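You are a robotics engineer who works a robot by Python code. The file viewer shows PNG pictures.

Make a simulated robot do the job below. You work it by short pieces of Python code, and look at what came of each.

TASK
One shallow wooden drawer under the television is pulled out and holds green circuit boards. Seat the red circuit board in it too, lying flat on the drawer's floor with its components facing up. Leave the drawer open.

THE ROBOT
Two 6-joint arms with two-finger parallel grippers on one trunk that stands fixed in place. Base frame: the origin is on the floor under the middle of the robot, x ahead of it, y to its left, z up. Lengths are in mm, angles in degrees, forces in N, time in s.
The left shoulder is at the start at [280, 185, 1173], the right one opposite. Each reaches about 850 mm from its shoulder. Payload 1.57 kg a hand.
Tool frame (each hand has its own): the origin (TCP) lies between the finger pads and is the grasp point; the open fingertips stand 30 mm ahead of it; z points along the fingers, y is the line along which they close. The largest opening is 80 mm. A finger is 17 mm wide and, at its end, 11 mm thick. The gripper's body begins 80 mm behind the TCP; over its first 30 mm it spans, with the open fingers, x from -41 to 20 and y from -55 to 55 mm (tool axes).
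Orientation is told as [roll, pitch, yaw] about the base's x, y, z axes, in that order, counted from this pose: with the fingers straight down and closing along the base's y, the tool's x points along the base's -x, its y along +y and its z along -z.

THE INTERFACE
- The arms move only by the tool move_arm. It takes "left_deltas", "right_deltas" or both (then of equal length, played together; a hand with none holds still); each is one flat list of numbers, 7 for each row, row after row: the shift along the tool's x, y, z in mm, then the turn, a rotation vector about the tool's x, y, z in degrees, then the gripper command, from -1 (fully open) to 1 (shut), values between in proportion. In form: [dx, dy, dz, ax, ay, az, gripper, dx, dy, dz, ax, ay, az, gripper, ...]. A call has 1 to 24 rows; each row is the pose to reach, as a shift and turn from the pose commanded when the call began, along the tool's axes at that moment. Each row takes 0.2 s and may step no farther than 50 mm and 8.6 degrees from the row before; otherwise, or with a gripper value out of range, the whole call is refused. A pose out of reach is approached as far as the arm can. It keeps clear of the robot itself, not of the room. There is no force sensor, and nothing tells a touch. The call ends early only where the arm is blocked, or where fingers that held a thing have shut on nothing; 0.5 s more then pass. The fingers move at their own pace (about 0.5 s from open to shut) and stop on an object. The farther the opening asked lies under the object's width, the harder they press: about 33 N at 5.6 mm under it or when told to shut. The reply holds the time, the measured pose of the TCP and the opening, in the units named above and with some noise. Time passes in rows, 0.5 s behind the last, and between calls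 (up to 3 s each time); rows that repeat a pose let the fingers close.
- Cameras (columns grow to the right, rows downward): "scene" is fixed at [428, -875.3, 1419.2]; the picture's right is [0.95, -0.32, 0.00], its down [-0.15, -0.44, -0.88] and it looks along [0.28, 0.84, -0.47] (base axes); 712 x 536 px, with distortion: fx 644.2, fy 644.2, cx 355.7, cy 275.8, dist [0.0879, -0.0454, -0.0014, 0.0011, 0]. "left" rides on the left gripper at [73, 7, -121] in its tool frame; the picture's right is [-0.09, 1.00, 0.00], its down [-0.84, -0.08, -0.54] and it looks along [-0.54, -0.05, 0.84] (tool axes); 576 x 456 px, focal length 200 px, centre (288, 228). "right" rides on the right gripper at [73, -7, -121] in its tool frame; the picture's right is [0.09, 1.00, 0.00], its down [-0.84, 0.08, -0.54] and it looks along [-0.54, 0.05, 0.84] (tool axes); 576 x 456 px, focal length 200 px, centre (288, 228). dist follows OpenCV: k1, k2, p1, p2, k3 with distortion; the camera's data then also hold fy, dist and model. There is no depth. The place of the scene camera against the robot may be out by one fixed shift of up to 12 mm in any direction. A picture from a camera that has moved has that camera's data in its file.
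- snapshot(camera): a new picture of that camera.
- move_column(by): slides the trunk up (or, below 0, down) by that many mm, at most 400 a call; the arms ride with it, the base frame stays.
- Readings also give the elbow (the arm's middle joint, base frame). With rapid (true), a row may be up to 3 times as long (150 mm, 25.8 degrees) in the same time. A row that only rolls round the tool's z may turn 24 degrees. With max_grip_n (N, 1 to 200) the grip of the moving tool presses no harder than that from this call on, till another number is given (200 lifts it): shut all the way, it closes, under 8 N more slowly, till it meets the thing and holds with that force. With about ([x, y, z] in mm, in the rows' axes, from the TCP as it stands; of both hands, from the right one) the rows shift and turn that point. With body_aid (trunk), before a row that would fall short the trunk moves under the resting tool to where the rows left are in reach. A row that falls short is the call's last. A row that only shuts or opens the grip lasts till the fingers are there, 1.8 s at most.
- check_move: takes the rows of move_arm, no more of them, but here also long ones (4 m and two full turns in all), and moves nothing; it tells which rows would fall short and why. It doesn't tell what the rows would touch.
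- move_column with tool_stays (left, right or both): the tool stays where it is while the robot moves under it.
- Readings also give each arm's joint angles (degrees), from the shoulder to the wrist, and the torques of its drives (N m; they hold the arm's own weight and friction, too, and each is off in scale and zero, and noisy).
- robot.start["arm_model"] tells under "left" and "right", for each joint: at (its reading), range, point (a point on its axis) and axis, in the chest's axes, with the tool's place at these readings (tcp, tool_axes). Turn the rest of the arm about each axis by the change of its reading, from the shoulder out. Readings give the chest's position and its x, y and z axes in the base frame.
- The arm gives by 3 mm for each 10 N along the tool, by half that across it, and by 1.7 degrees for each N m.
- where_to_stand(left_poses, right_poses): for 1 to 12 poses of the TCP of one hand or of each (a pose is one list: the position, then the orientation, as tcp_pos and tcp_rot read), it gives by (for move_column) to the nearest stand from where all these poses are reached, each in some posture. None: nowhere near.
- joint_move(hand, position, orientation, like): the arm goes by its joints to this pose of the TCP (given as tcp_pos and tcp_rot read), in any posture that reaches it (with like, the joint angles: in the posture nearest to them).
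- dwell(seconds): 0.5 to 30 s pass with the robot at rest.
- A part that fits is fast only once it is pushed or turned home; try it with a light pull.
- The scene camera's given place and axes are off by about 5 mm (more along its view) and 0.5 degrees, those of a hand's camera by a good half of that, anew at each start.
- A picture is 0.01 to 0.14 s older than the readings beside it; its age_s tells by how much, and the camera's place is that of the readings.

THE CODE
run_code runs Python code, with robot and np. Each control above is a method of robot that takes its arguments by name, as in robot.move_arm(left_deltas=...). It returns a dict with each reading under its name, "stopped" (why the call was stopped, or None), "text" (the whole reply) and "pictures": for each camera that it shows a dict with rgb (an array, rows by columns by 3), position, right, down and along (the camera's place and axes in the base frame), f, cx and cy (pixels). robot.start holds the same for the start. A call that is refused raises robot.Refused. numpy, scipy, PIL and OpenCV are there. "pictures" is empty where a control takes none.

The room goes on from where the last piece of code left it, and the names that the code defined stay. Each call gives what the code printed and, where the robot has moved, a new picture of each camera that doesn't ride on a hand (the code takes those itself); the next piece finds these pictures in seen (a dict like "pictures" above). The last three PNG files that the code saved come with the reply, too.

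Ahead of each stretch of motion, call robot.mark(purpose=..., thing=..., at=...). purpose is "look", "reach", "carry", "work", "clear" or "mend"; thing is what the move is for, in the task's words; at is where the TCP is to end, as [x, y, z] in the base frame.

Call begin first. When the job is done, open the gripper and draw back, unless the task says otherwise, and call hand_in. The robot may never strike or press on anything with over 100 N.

Request:
begin()

```text
The code runs in /workdir/runs/start0.
time: 0.0
left_tcp_pos: [592.4, 50.0, 1157.4]
left_tcp_rot: [0.0, 0.1, 0.0]
left_width: 79.9
left_joint angles: [-23.3, 6.0, 0.0, 113.8, 0.0, 60.2, 23.2]
left_joint torques: [-0.17, -6.39, 0.08, -2.88, 0.04, 0.06, 0.01]
left_elbow: [344.7, 156.9, 1496.0]
right_tcp_pos: [508.4, -332.4, 1233.4]
right_tcp_rot: [0.0, -0.1, 0.0]
right_width: 80.0
right_joint angles: [32.8, -9.2, 0.0, 114.8, 0.0, 74.4, -32.7]
right_joint torques: [-0.08, -4.65, 0.21, -4.96, 0.02, 0.02, 0.04]
right_elbow: [265.1, -176.8, 1503.4]
trunk travel left (down, up): [-768.0, 222.0]
chest position: [279.6, -0.4, 1173.3]
chest axes: [[1.0, -0.0002, -0.0001], [0.0002, 1.0, 0.0], [0.0001, 0.0, 1.0]]
at 0 s; pictures: scene
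```

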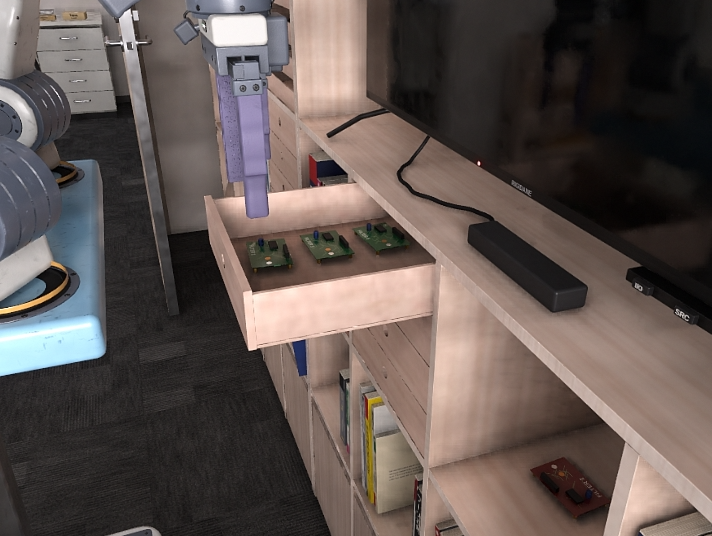

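```python
from PIL import Image
import cv2
print(robot.start.keys())
print(robot.start['arm_model'])
P={}
for c in ['scene','left','right']:
    r=robot.snapshot(camera=c)
    p=r['pictures'][c]; P[c]=p
    print(c,{k:v for k,v in p.items() if k!='rgb'})
    im=Image.fromarray(p['rgb']); im=im.resize((im.width*2,im.height*2),Image.LANCZOS); im.save(c+'0.png')
```

```text
dict_keys(['stopped', 'text', 'time', 'left_tcp_pos', 'left_tcp_rot', 'left_width', 'left_joint angles', 'left_joint torques', 'left_elbow', 'right_tcp_pos', 'right_tcp_rot', 'right_width', 'right_joint angles', 'right_joint torques', 'right_elbow', 'trunk travel left (down, up)', 'chest position', 'chest axes', 'pictures', 'arm_model'])
{'left': {'at': [-23.26, 5.99, 0.0, 113.83, 0.0, 60.18, 23.24], 'range': [[-112.0, 112.0], [-18.0, 155.0], [0.0, 0.0], [2.0, 147.0], [-164.0, 164.0], [-115.0, 115.0], [-172.0, 172.0]], 'point': [[-0.1, 185.0, -99.9], [-0.1, 185.0, 0.1], [9.4, 181.0, 98.2], [63.8, 157.6, 323.2], [154.3, 118.6, 307.7], [312.3, 50.8, 209.1], [312.3, 50.8, 139.1]], 'axis': [[-0.0001, 0.0, 1.0], [0.3949, 0.9187, 0.0], [0.0, 0.0, 0.0], [0.3949, 0.9187, 0.0], [-0.7971, 0.3427, 0.4972], [0.3949, 0.9187, 0.0], [-0.0001, 0.0, 1.0]], 'slides': [False, False, False, False, False, False, False], 'tcp': [312.3, 50.8, -15.9], 'tool_axes': [[-1.0, 0.0003, -0.0001], [0.0003, 1.0, 0.0], [0.0001, 0.0, -1.0]]}, 'right': {'at': [32.75, -9.25, 0.0, 114.85, -0.01, 74.41, -32.74], 'range': [[-112.0, 112.0], [-18.0, 155.0], [0.0, 0.0], [2.0, 147.0], [-164.0, 164.0], [-115.0, 115.0], [-172.0, 172.0]], 'point': [[-0.1, -185.0, -99.9], [-0.1, -185.0, 0.1], [-13.4, -176.4, 97.4], [-15.1, -175.3, 330.2], [68.5, -229.1, 339.3], [229.0, -332.4, 286.0], [229.0, -332.4, 216.0]], 'axis': [[0.0001, 0.0, -1.0], [0.541, 0.841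, 0.0], [0.0, 0.0, 0.0], [0.541, 0.841, 0.0], [0.81, -0.5211, -0.2689], [0.541, 0.841, -0.0001], [-0.0002, 0.0, -1.0]], 'slides': [False, False, False, False, False, False, False], 'tcp': [229.0, -332.3, 61.0], 'tool_axes': [[-1.0, 0.0002, 0.0002], [0.0002, 1.0, 0.0], [-0.0002, 0.0, -1.0]]}}
scene {'position': array([ 428. , -875.3, 1419.2]), 'right': array([ 0.9472, -0.3205,  0.    ]), 'down': array([-0.1498, -0.4428, -0.884 ]), 'along': array([ 0.2833,  0.8374, -0.4674]), 'f': 644.2, 'cx': 355.7, 'cy': 275.8, 'fy': 644.2, 'dist': array([ 0.0879, -0.0454, -0.0014,  0.0011,  0.    ]), 'model': 'radial', 'age_s': 0.095}
left {'position': array([ 518.9,   56.9, 1279.6]), 'right': array([ 9.440e-02,  9.955e-01, -4.000e-04]), 'down': array([ 0.838 , -0.0792,  0.5398]), 'along': array([ 0.5374, -0.0513, -0.8417]), 'f': 199.8, 'cx': 288.0, 'cy': 228.0, 'age_s': 0.092}
right {'position': array([ 435.1, -341.5, 1355.7]), 'right': array([-9.240e-02,  9.957e-01,  3.000e-04]), 'down': array([0.8366, 0.0774, 0.5422]), 'along': array([ 0.5399,  0.0504, -0.8402]), 'f': 199.8, 'cx': 288.0, 'cy': 228.0, 'age_s': 0.077}
at 0 s; pictures: scene0.png, left0.png, right0.png
```

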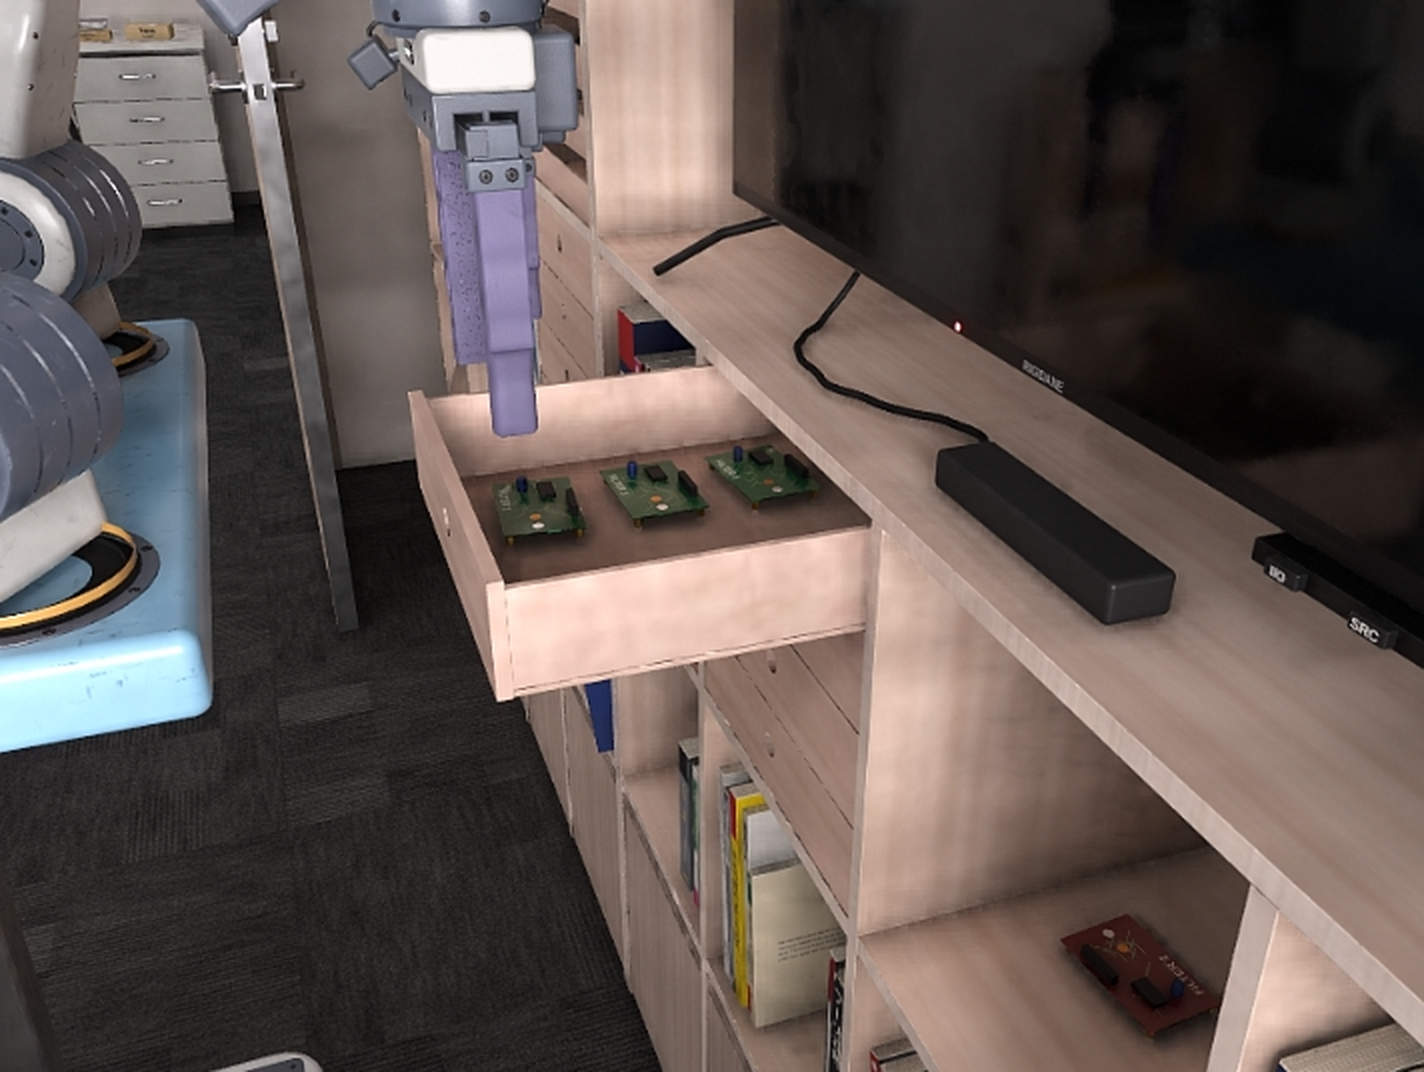

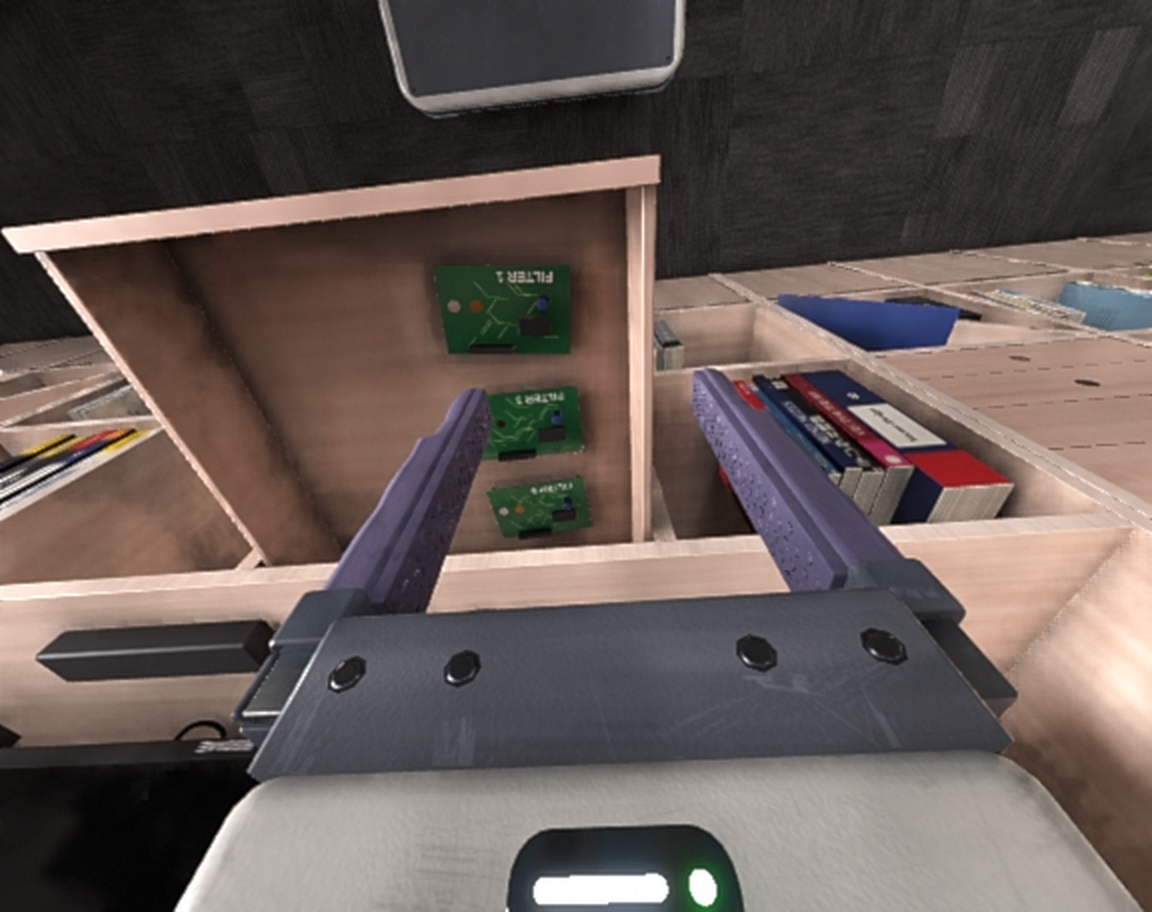

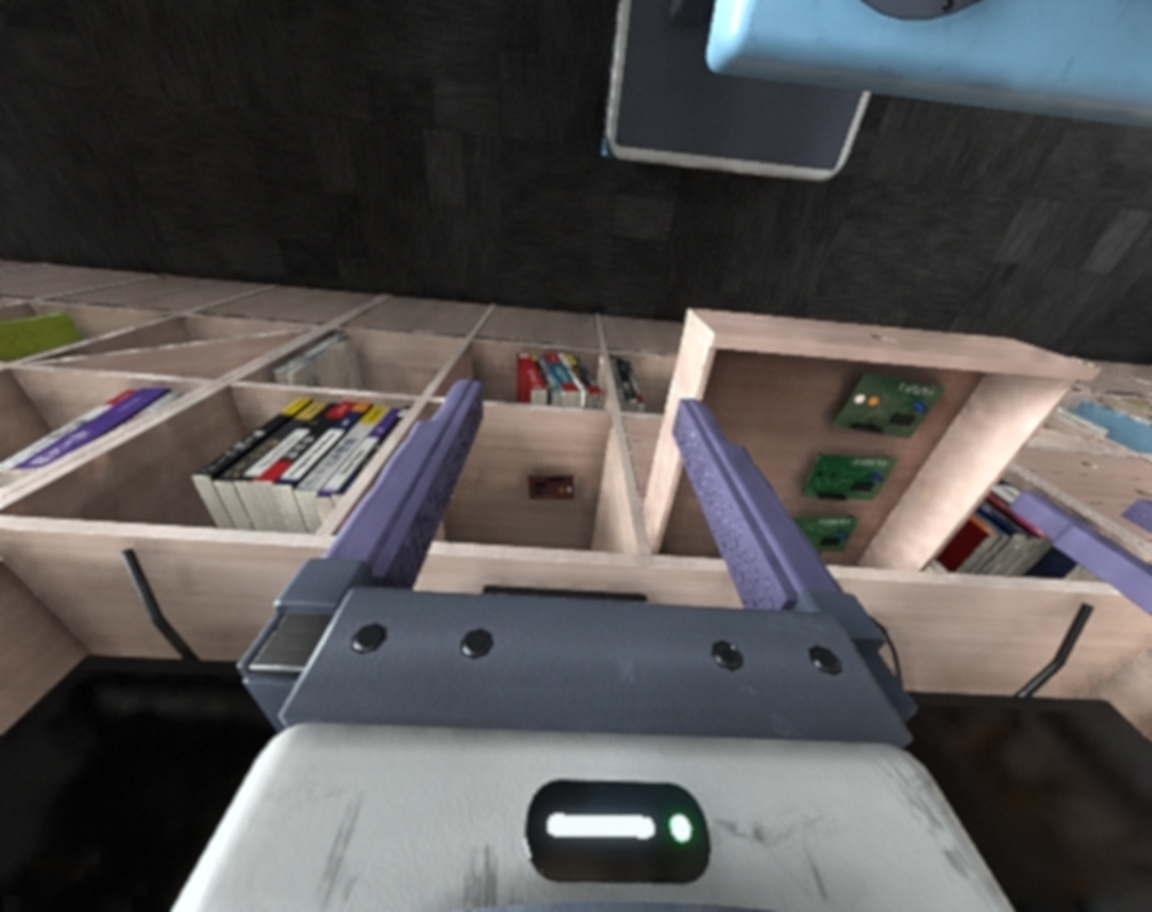

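```python
def ray(p,u,v):
    if 'dist' in p and p.get('dist') is not None:
        K=np.array([[p['f'],0,p['cx']],[0,p.get('fy',p['f']),p['cy']],[0,0,1]])
        x,y=cv2.undistortPoints(np.array([[[u,v]]],float),K,np.array(p['dist']))[0,0]
    else:
        x=(u-p['cx'])/p['f']; y=(v-p['cy'])/p['f']
    d=np.array(p['right'])*x+np.array(p['down'])*y+np.array(p['along'])
    return np.array(p['position'],float),d/np.linalg.norm(d)
def proj(p,X):
    X=np.atleast_2d(np.array(X,float))-p['position']
    c=np.stack([X@p['right'],X@p['down'],X@p['along']],1)
    if 'dist' in p and p.get('dist') is not None:
        K=np.array([[p['f'],0,p['cx']],[0,p.get('fy',p['f']),p['cy']],[0,0,1]])
        return cv2.projectPoints(c,np.zeros(3),np.zeros(3),K,np.array(p['dist']))[0][:,0]
    return np.stack([c[:,0]/c[:,2]*p['f']+p['cx'],c[:,1]/c[:,2]*p['f']+p['cy']],1)
def tri(*obs):
    A=np.zeros((3,3));b=np.zeros(3);R=[]
    for p,u,v in obs:
        o,d=ray(p,u,v);M=np.eye(3)-np.outer(d,d);A+=M;b+=M@o;R.append((o,M))
    X=np.linalg.solve(A,b)
    return X.round(1),[round(float(np.linalg.norm(M@(X-o))),1) for o,M in R]
def onplane(p,u,v,val,ax=2):
    o,d=ray(p,u,v);return (o+d*(val-o[ax])/d[ax]).round(1)
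def crop(p,box,s,name,gain=1.0,grid=10):
    from PIL import ImageDraw
    a=p['rgb'] if isinstance(p,dict) else p
    a=np.clip(a.astype(float)*gain,0,255).astype(np.uint8)
    im=Image.fromarray(a).crop(box);im=im.resize((im.width*s,im.height*s),Image.BICUBIC)
    d=ImageDraw.Draw(im)
    for u in range((box[0]//grid+1)*grid,box[2],grid):
        x=(u-box[0]+.5)*s; d.line([(x,0),(x,7)],fill=(255,255,0)); d.text((x-8,8),str(u),fill=(255,255,0))
    for v in range((box[1]//grid+1)*grid,box[3],grid):
        y=(v-box[1]+.5)*s; d.line([(0,y),(7,y)],fill=(255,255,0)); d.text((9,y-5),str(v),fill=(255,255,0))
    im.save(name)
def avg(c,n=8):
    ps=[robot.snapshot(camera=c)['pictures'][c] for i in range(n)]
    p=dict(ps[-1]); p['rgb']=np.mean([q['rgb'].astype(float) for q in ps],0).round().astype(np.uint8)
    for k in ['position','right','down','along']: p[k]=np.mean([q[k] for q in ps],0)
    return p
S0=avg('scene');L0=avg('left');R0=avg('right')
crop(S0,(510,440,630,530),10,'a.png',1.6)
crop(S0,(230,205,430,295),7,'b.png',1.3)
crop(R0,(250,225,300,262),20,'c.png',1.6,5)
```

```text
at 0 s; pictures: a.png, b.png, c.png
```

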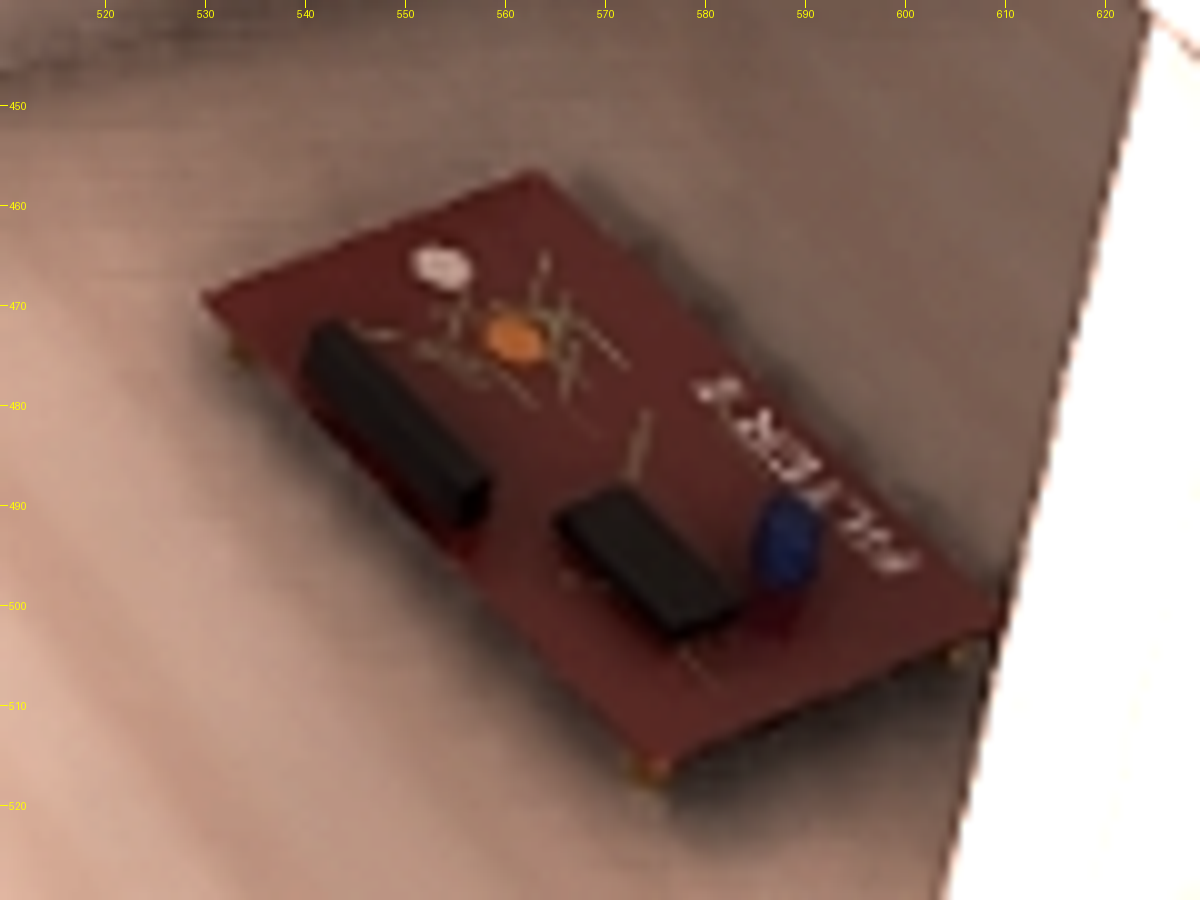

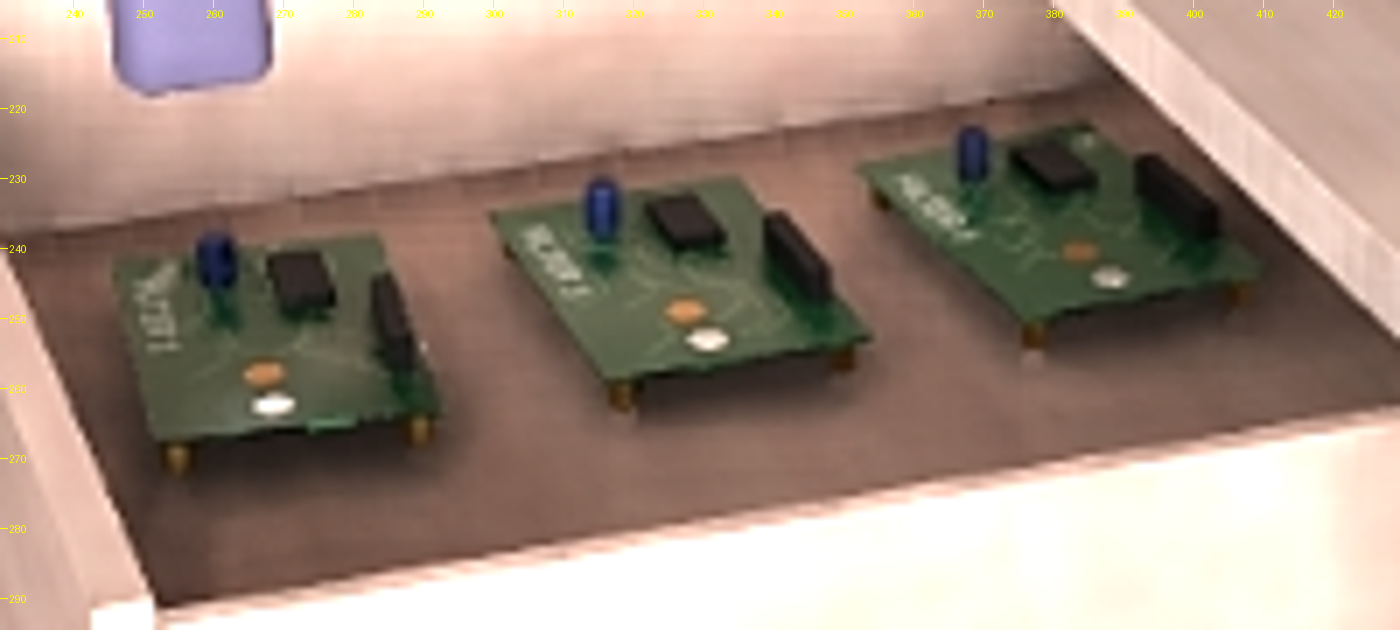

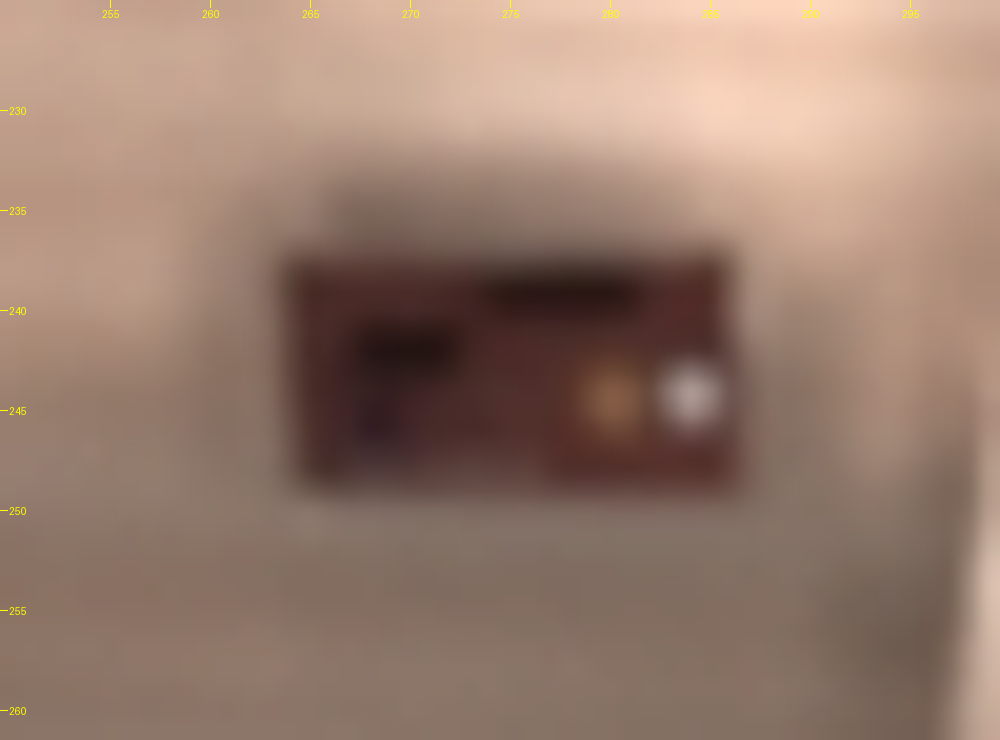

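```python
print('red near-left',tri((S0,529.6,469),(R0,286.2,237.2)))
print('red far-left',tri((S0,563.2,456.3),(R0,286.6,249.2)))
print('red near-right',tri((S0,575,515.5),(R0,263.4,237.5)))
print('red far-right',tri((S0,610.5,500.5),(R0,264.3,249.3)))
print('white',tri((S0,553.7,466.2),(R0,284,244.3)))
print('orange',tri((S0,561,473.5),(R0,280.1,244.5)))
crop(L0,(200,115,340,285),6,'a.png',1.3)
crop(R0,(320,140,560,300),5,'b.png',1.0)
crop(S0,(190,170,460,360),5,'c.png',1.0)
```

```text
red near-left (array([ 873. , -307.6,  748.8]), [5.4, 5.4])
red far-left (array([ 931.6, -300.9,  748.2]), [6.2, 6.2])
red near-right (array([ 885.8, -393. ,  744.6]), [5.8, 5.8])
red far-right (array([ 942.7, -387.9,  746.2]), [7.0, 7.0])
white (array([ 908. , -313. ,  748.1]), [5.8, 5.8])
orange (array([ 909.9, -327.9,  748.2]), [5.5, 5.5])
at 0 s; pictures: a.png, b.png, c.png
```

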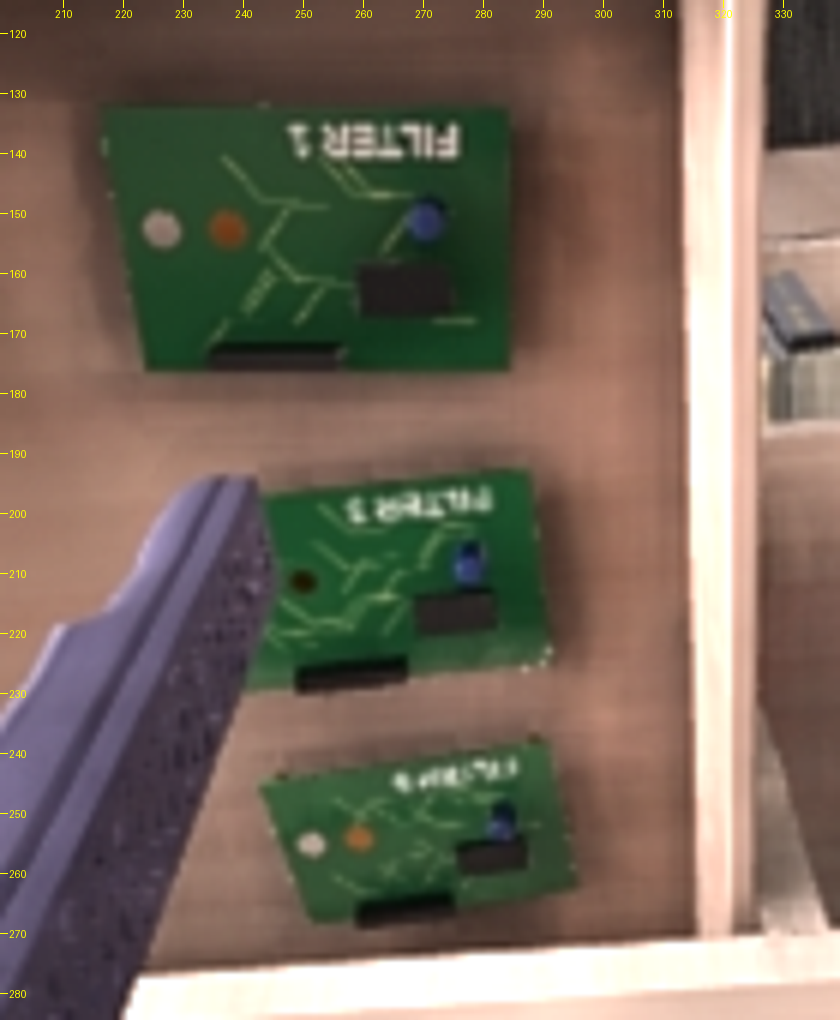

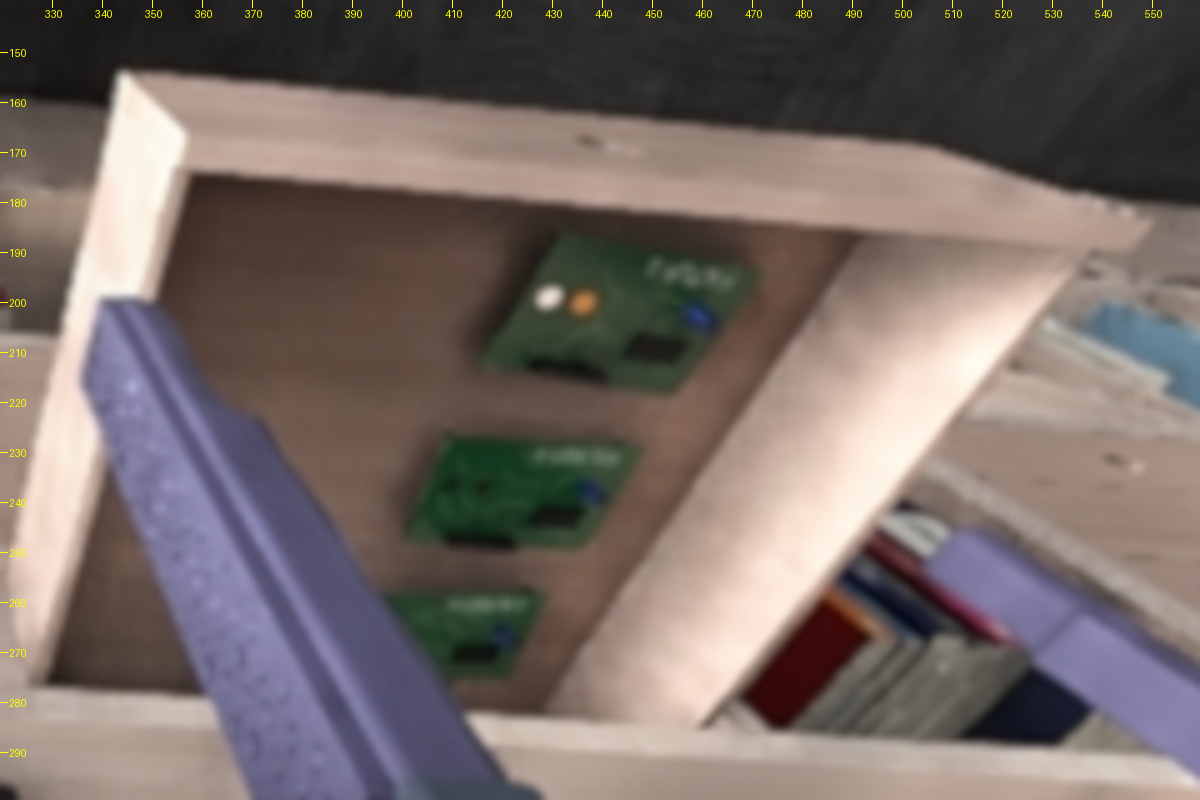

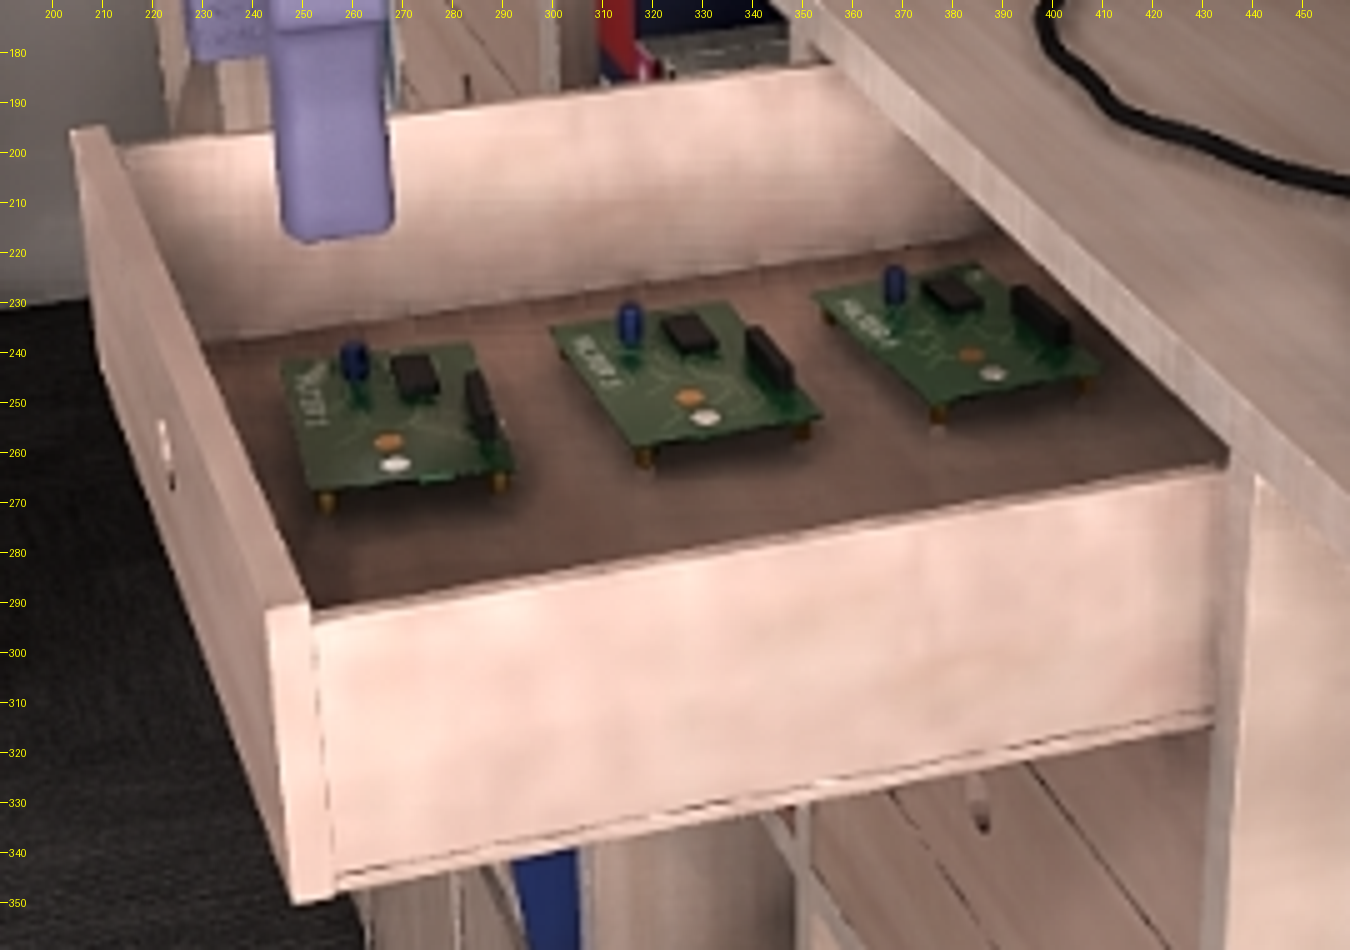

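```python
tcp=np.array([508.5,-332.5,1234])
for yy in (-51,-40,40,51):
    print(yy,proj(S0,[tcp+[-8.5,yy,-30],tcp+[8.5,yy,-30]]).round(1).tolist())
crop(S0,(200,130,290,230),10,'a.png',1.0)
crop(S0,(400,240,712,536),4,'b.png',1.0,20)
crop(R0,(190,140,360,300),7,'c.png',1.0)
```

```text
-51 [[247.3, 229.3], [267.7, 226.7]]
-40 [[244.9, 224.3], [265.0, 221.8]]
40 [[229.7, 192.2], [247.8, 190.3]]
51 [[227.9, 188.3], [245.7, 186.4]]
at 0 s; pictures: a.png, b.png, c.png
```

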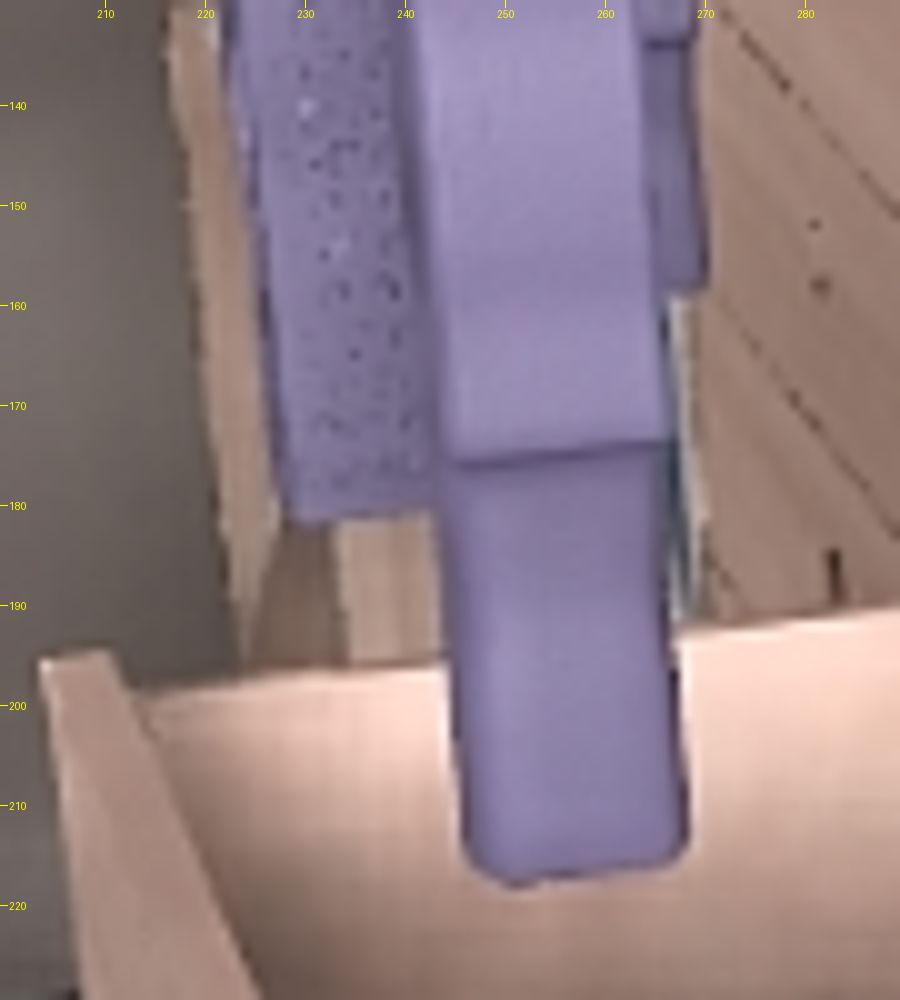

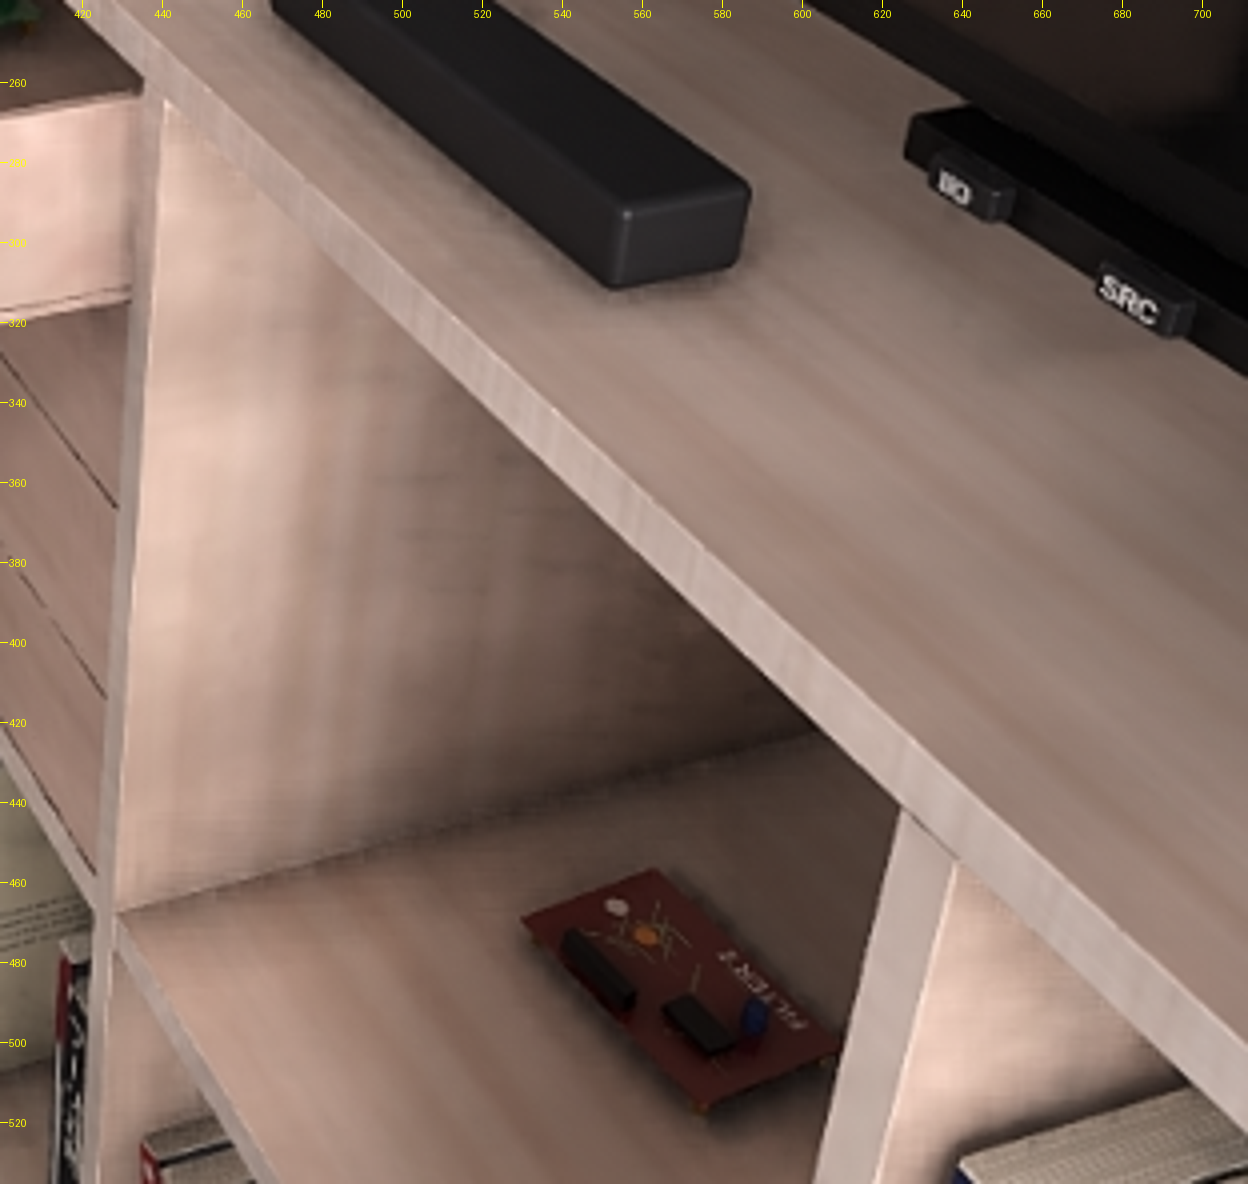

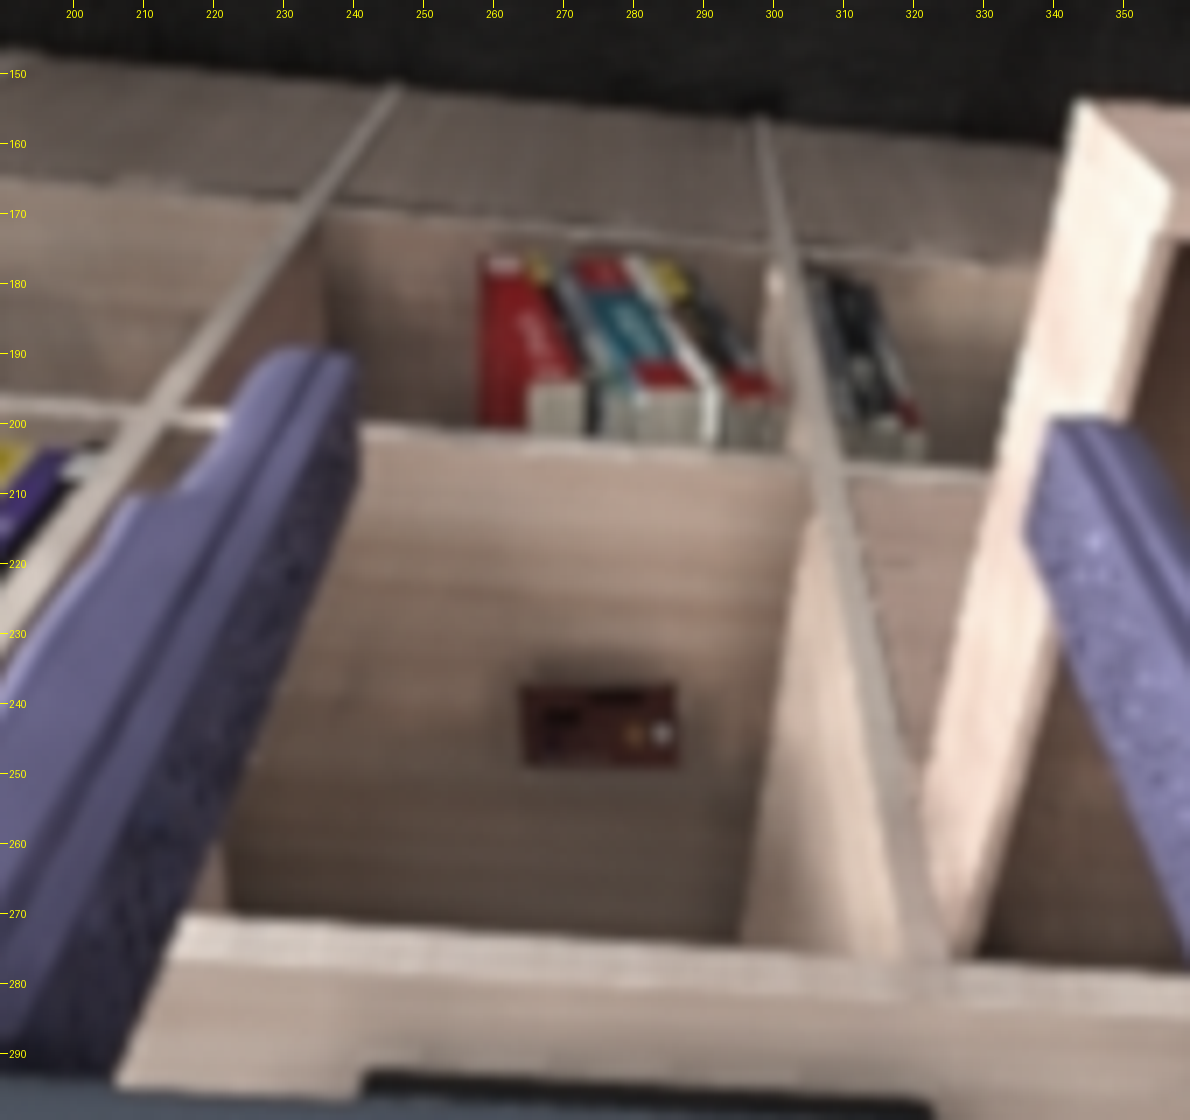

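```python
from scipy.optimize import least_squares
from scipy.spatial.transform import Rotation as Rot
def corr(p,x):
    q=dict(p);R=Rot.from_rotvec(np.radians(x[3:6])).as_matrix()
    q['position']=np.array(p['position'])+x[:3]
    for k in('right','down','along'): q[k]=R@np.array(p[k])
    return q
obs={
'g1FL':dict(S=(245.5,241.3),L=(284.5,132.2),R=(471.8,193)),
'g1BL':dict(S=(283.8,238),L=(284.4,176),R=(455,218.2)),
'g1BR':dict(S=(292.4,263.3),L=(223.8,176.1),R=(415.5,212)),
'g1FR':dict(S=(251.5,266.6),L=(216.2,131.7),R=(431.5,186)),
'g1w':dict(S=(268.5,262.2),L=(226.4,152.6),R=(429.2,198.9)),
'g1o':dict(S=(267.2,257.8),L=(237.3,152.8),R=(436.2,200)),
'g2FL':dict(S=(299,234.8),L=(287.8,192.3),R=(447.8,228.3)),
'g2BL':dict(S=(335,229.8),L=(291.3,225.7),R=(435.8,249)),
'g2BR':dict(S=(354,252.5),R=(400,247.8)),
'g2FR':dict(S=(315.8,258.3),R=(408.3,226.3)),
'g3FL':dict(S=(351.8,227.7),L=(291,237.5),R=(429,257.6)),
'g3BL':dict(S=(385,221.8),L=(296,262.3),R=(420,275)),
'g3BR':dict(S=(410,242.7),L=(251.3,268.3)),
'g3FR':dict(S=(375.2,250),L=(242.7,244.5)),
'g3w':dict(S=(388,244),L=(251.3,255.1)),
'g3o':dict(S=(383.6,240.4),L=(259.2,254.2)),
'dTL':dict(S=(203.6,195.3),L=(329.5,77.3),R=(550,183.5)),
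'dTR':dict(S=(242.8,291.3),L=(0.5,114.7),R=(357,166.5)),
'dBR':dict(S=(247.7,350.3),R=(343.5,153.3)),
'rNL':dict(S=(529.6,469),R=(286.2,237.2)),
'rFL':dict(S=(563.2,456.3),R=(286.6,249.2)),
'rNR':dict(S=(575,515.5),R=(263.4,237.5)),
'rFR':dict(S=(610.5,500.5),R=(264.3,249.3)),
'rw':dict(S=(553.7,466.2),R=(284,244.3)),
'ro':dict(S=(561,473.5),R=(280.1,244.5)),
'cBL':dict(S=(428.7,467.5),R=(305.3,207)),
'cTL':dict(S=(440.7,263.7),R=(318.3,276)),
'cTR':dict(S=(625,441),R=(215,269.8)),
}
del obs['cTR']
names=list(obs);C0=dict(S=S0,L=L0,R=R0)
X0=np.array([tri(*[(C0[c],*uv) for c,uv in obs[n].items()])[0] for n in names])
def res(x):
    cams={c:corr(C0[c],x[6*i:6*i+6]) for i,c in enumerate('SLR')}
    X=x[18:].reshape(-1,3);r=[]
    r+=list(x[0:3]/7)+list(x[3:6]/.4)+list(x[6:9]/2.5)+list(x[9:12]/.3)+list(x[12:15]/2.5)+list(x[15:18]/.3)
    for n,Xi in zip(names,X):
        for c,uv in obs[n].items(): r+=list((proj(cams[c],Xi)[0]-uv)/.5)
    for pre in 'gr':
        z=np.array([Xi[2] for n,Xi in zip(names,X) if n[0]==pre]); r+=list((z-z.mean())/.5)
    r+=list((proj(cams['S'],tcp+[-8.5,40,-30])[0]-(228.5,182))/1.5)
    r+=list((proj(cams['S'],tcp+[0,-50,-30])[0]-(258,217.3))/1.5)
    return np.array(r)
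sol=least_squares(res,np.r_[np.zeros(18),X0.ravel()])
print(sol.x[:18].reshape(3,6).round(2),np.sqrt(np.mean(sol.fun**2)))
XB=dict(zip(names,sol.x[18:].reshape(-1,3)))
for n in names: print(n,XB[n].round(1))
Sc,Lc,Rc=[corr(C0[c],sol.x[6*i:6*i+6]) for i,c in enumerate('SLR')]
xS=sol.x[:6].copy()
```

```text
[[-2.91  1.2  -7.35 -0.18  0.25 -0.33]
 [ 3.33 -0.6  -3.24  0.13 -0.26  0.41]
 [-1.43 -0.07  3.06  0.41 -0.15  0.13]] 0.5250289291236339
g1FL [559.3  48.6 983.5]
g1BL [618.5  43.5 983.6]
g1BR [610.7 -47.5 983.4]
g1FR [551.2 -41.5 983.8]
g1w [578.  -34.3 983.8]
g1o [579.4 -19.  983.8]
g2FL [644.9  45.3 983.5]
g2BL [705.7  46.5 983.6]
g2BR [707.5 -43.  983.5]
g2FR [646.7 -47.1 983.9]
g3FL [732.8  43.7 983.5]
g3BL [793.3  48.7 983.5]
g3BR [800.3 -41.2 983.7]
g3FR [740.3 -46.3 983.5]
g3w [766.1 -34.6 983.8]
g3o [764.9 -19.3 983.7]
dTL [ 509.2   95.8 1049.7]
dTR [ 510.9 -226.  1050.2]
dBR [ 509.9 -227.1  969.5]
rNL [ 883.  -300.8  728.7]
rFL [ 943.  -294.3  728.7]
rNR [ 893.3 -390.2  728.6]
rFR [ 953.2 -383.8  728.7]
rw [ 918.5 -306.8  728.7]
ro [ 920.  -322.   728.7]
cBL [ 752.  -244.7  720.1]
cTL [ 751.1 -243.  1052.3]
at 0 s; pictures: none, as the robot has not moved
```

```python
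print('cubby TR',onplane(Sc,625,441,751,0),'div',onplane(Sc,639,455,751,0))
print('top edge',onplane(Sc,538,341,751,0),onplane(Sc,538,355,751,0))
print('shelf front',onplane(Sc,469,535,719.5),onplane(Sc,428.7,467.5,719.5),'left wall/floor',onplane(Sc,600,423,719.5))
print('right wall',onplane(Rc,222,268,719.5))
print('drawer side top',onplane(Sc,252,291.5,-218,1),onplane(Sc,433,262,-218,1))
print('drawer floor left',onplane(Sc,232,238,85,1),onplane(Sc,385,216.5,85,1))
print('L: inner top right',onplane(Lc,22,126,1046),onplane(Lc,134,280,1046),'inner top left',onplane(Lc,320.5,94,1046),'front inner',onplane(Lc,320,93,1050))
print('L: floor right',onplane(Lc,88,130,973),onplane(Lc,158,262,973),'floor left',onplane(Lc,313.3,120,973))
print('foot',onplane(Sc,254.8,272,-40,1),onplane(Sc,318.3,263.3,-45.5,1))
print('plate',tri((Sc,100,320),(Rc,361,12)))
AM=robot.start['arm_model']
def fk(hand,q,chest):
    m=AM[hand];R=np.eye(3);t=np.zeros(3);pts=[];axs=[]
    for i in range(7):
        p=np.array(m['point'][i]);a=np.array(m['axis'][i])
        pts.append(R@p+t+chest);axs.append(R@a)
        if np.linalg.norm(a)>0:
            Ri=Rot.from_rotvec(a/np.linalg.norm(a)*np.radians(q[i]-m['at'][i])).as_matrix()
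            t=t+R@(p-Ri@p);R=R@Ri
    return R@np.array(m['tcp'])+t+chest,R@np.array(m['tool_axes']).T,np.array(pts),np.array(axs)
IDX=[0,1,3,4,5,6]
def ik(hand,pos,Rm,chest,q0):
    rg=np.array(AM[hand]['range'])[IDX]
    def f(x):
        q=np.zeros(7);q[IDX]=x;p,R,_,_=fk(hand,q,chest)
        return np.r_[p-pos,200*Rot.from_matrix(R@Rm.T).as_rotvec()]
    s=least_squares(f,np.clip(np.array(q0)[IDX],rg[:,0]+.01,rg[:,1]-.01),bounds=(rg[:,0],rg[:,1]))
    q=np.zeros(7);q[IDX]=s.x;return q,np.linalg.norm(s.fun)
RD=np.diag([-1.,1,-1])
def rpy2R(r): return Rot.from_euler('xyz',r,degrees=True).as_matrix()@RD
def R2rpy(R): return Rot.from_matrix(R@RD.T).as_euler('xyz',degrees=True)
for pose in ([918,-342,752,0,0,96],[918,-342,752,0,0,-84],[810,-355,752,0,0,96]):
    print(pose,robot.where_to_stand(right_poses=[pose])['text'])
```

```text
cubby TR [ 751.  -571.8 1054.9] div [ 751.  -587.4 1054.5]
top edge [ 751.  -449.3 1070.6] [ 751.  -452.4 1056.8]
shelf front [ 751.7 -367.6  719.5] [ 752.3 -244.   719.5] left wall/floor [1047.9 -242.3  719.5]
right wall [1080.5 -565.4  719.5]
drawer side top [ 522.7 -218.  1043.1] [ 753.3 -218.  1042.7]
drawer floor left [543.7  85.  976.2] [807.7  85.  976.7]
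L: inner top right [ 521.9 -218.1 1046. ] [ 750.1 -217.9 1046. ] inner top left [ 521.3   88.1 1046. ] front inner [ 520.5   87.1 1050. ]
L: floor right [ 534.3 -219.2  973. ] [ 776.5 -230.1  973. ] floor left [549.2  88.6 973. ]
foot [555.7 -40.  974.4] [650.2 -45.5 975.4]
plate (array([ 359. , -273.8, 1071.9]), [4.7, 4.7])
[918, -342, 752, 0, 0, 96] by: None
[918, -342, 752, 0, 0, -84] by: None
[810, -355, 752, 0, 0, 96] by: -200.0
at 0 s; pictures: scene
```

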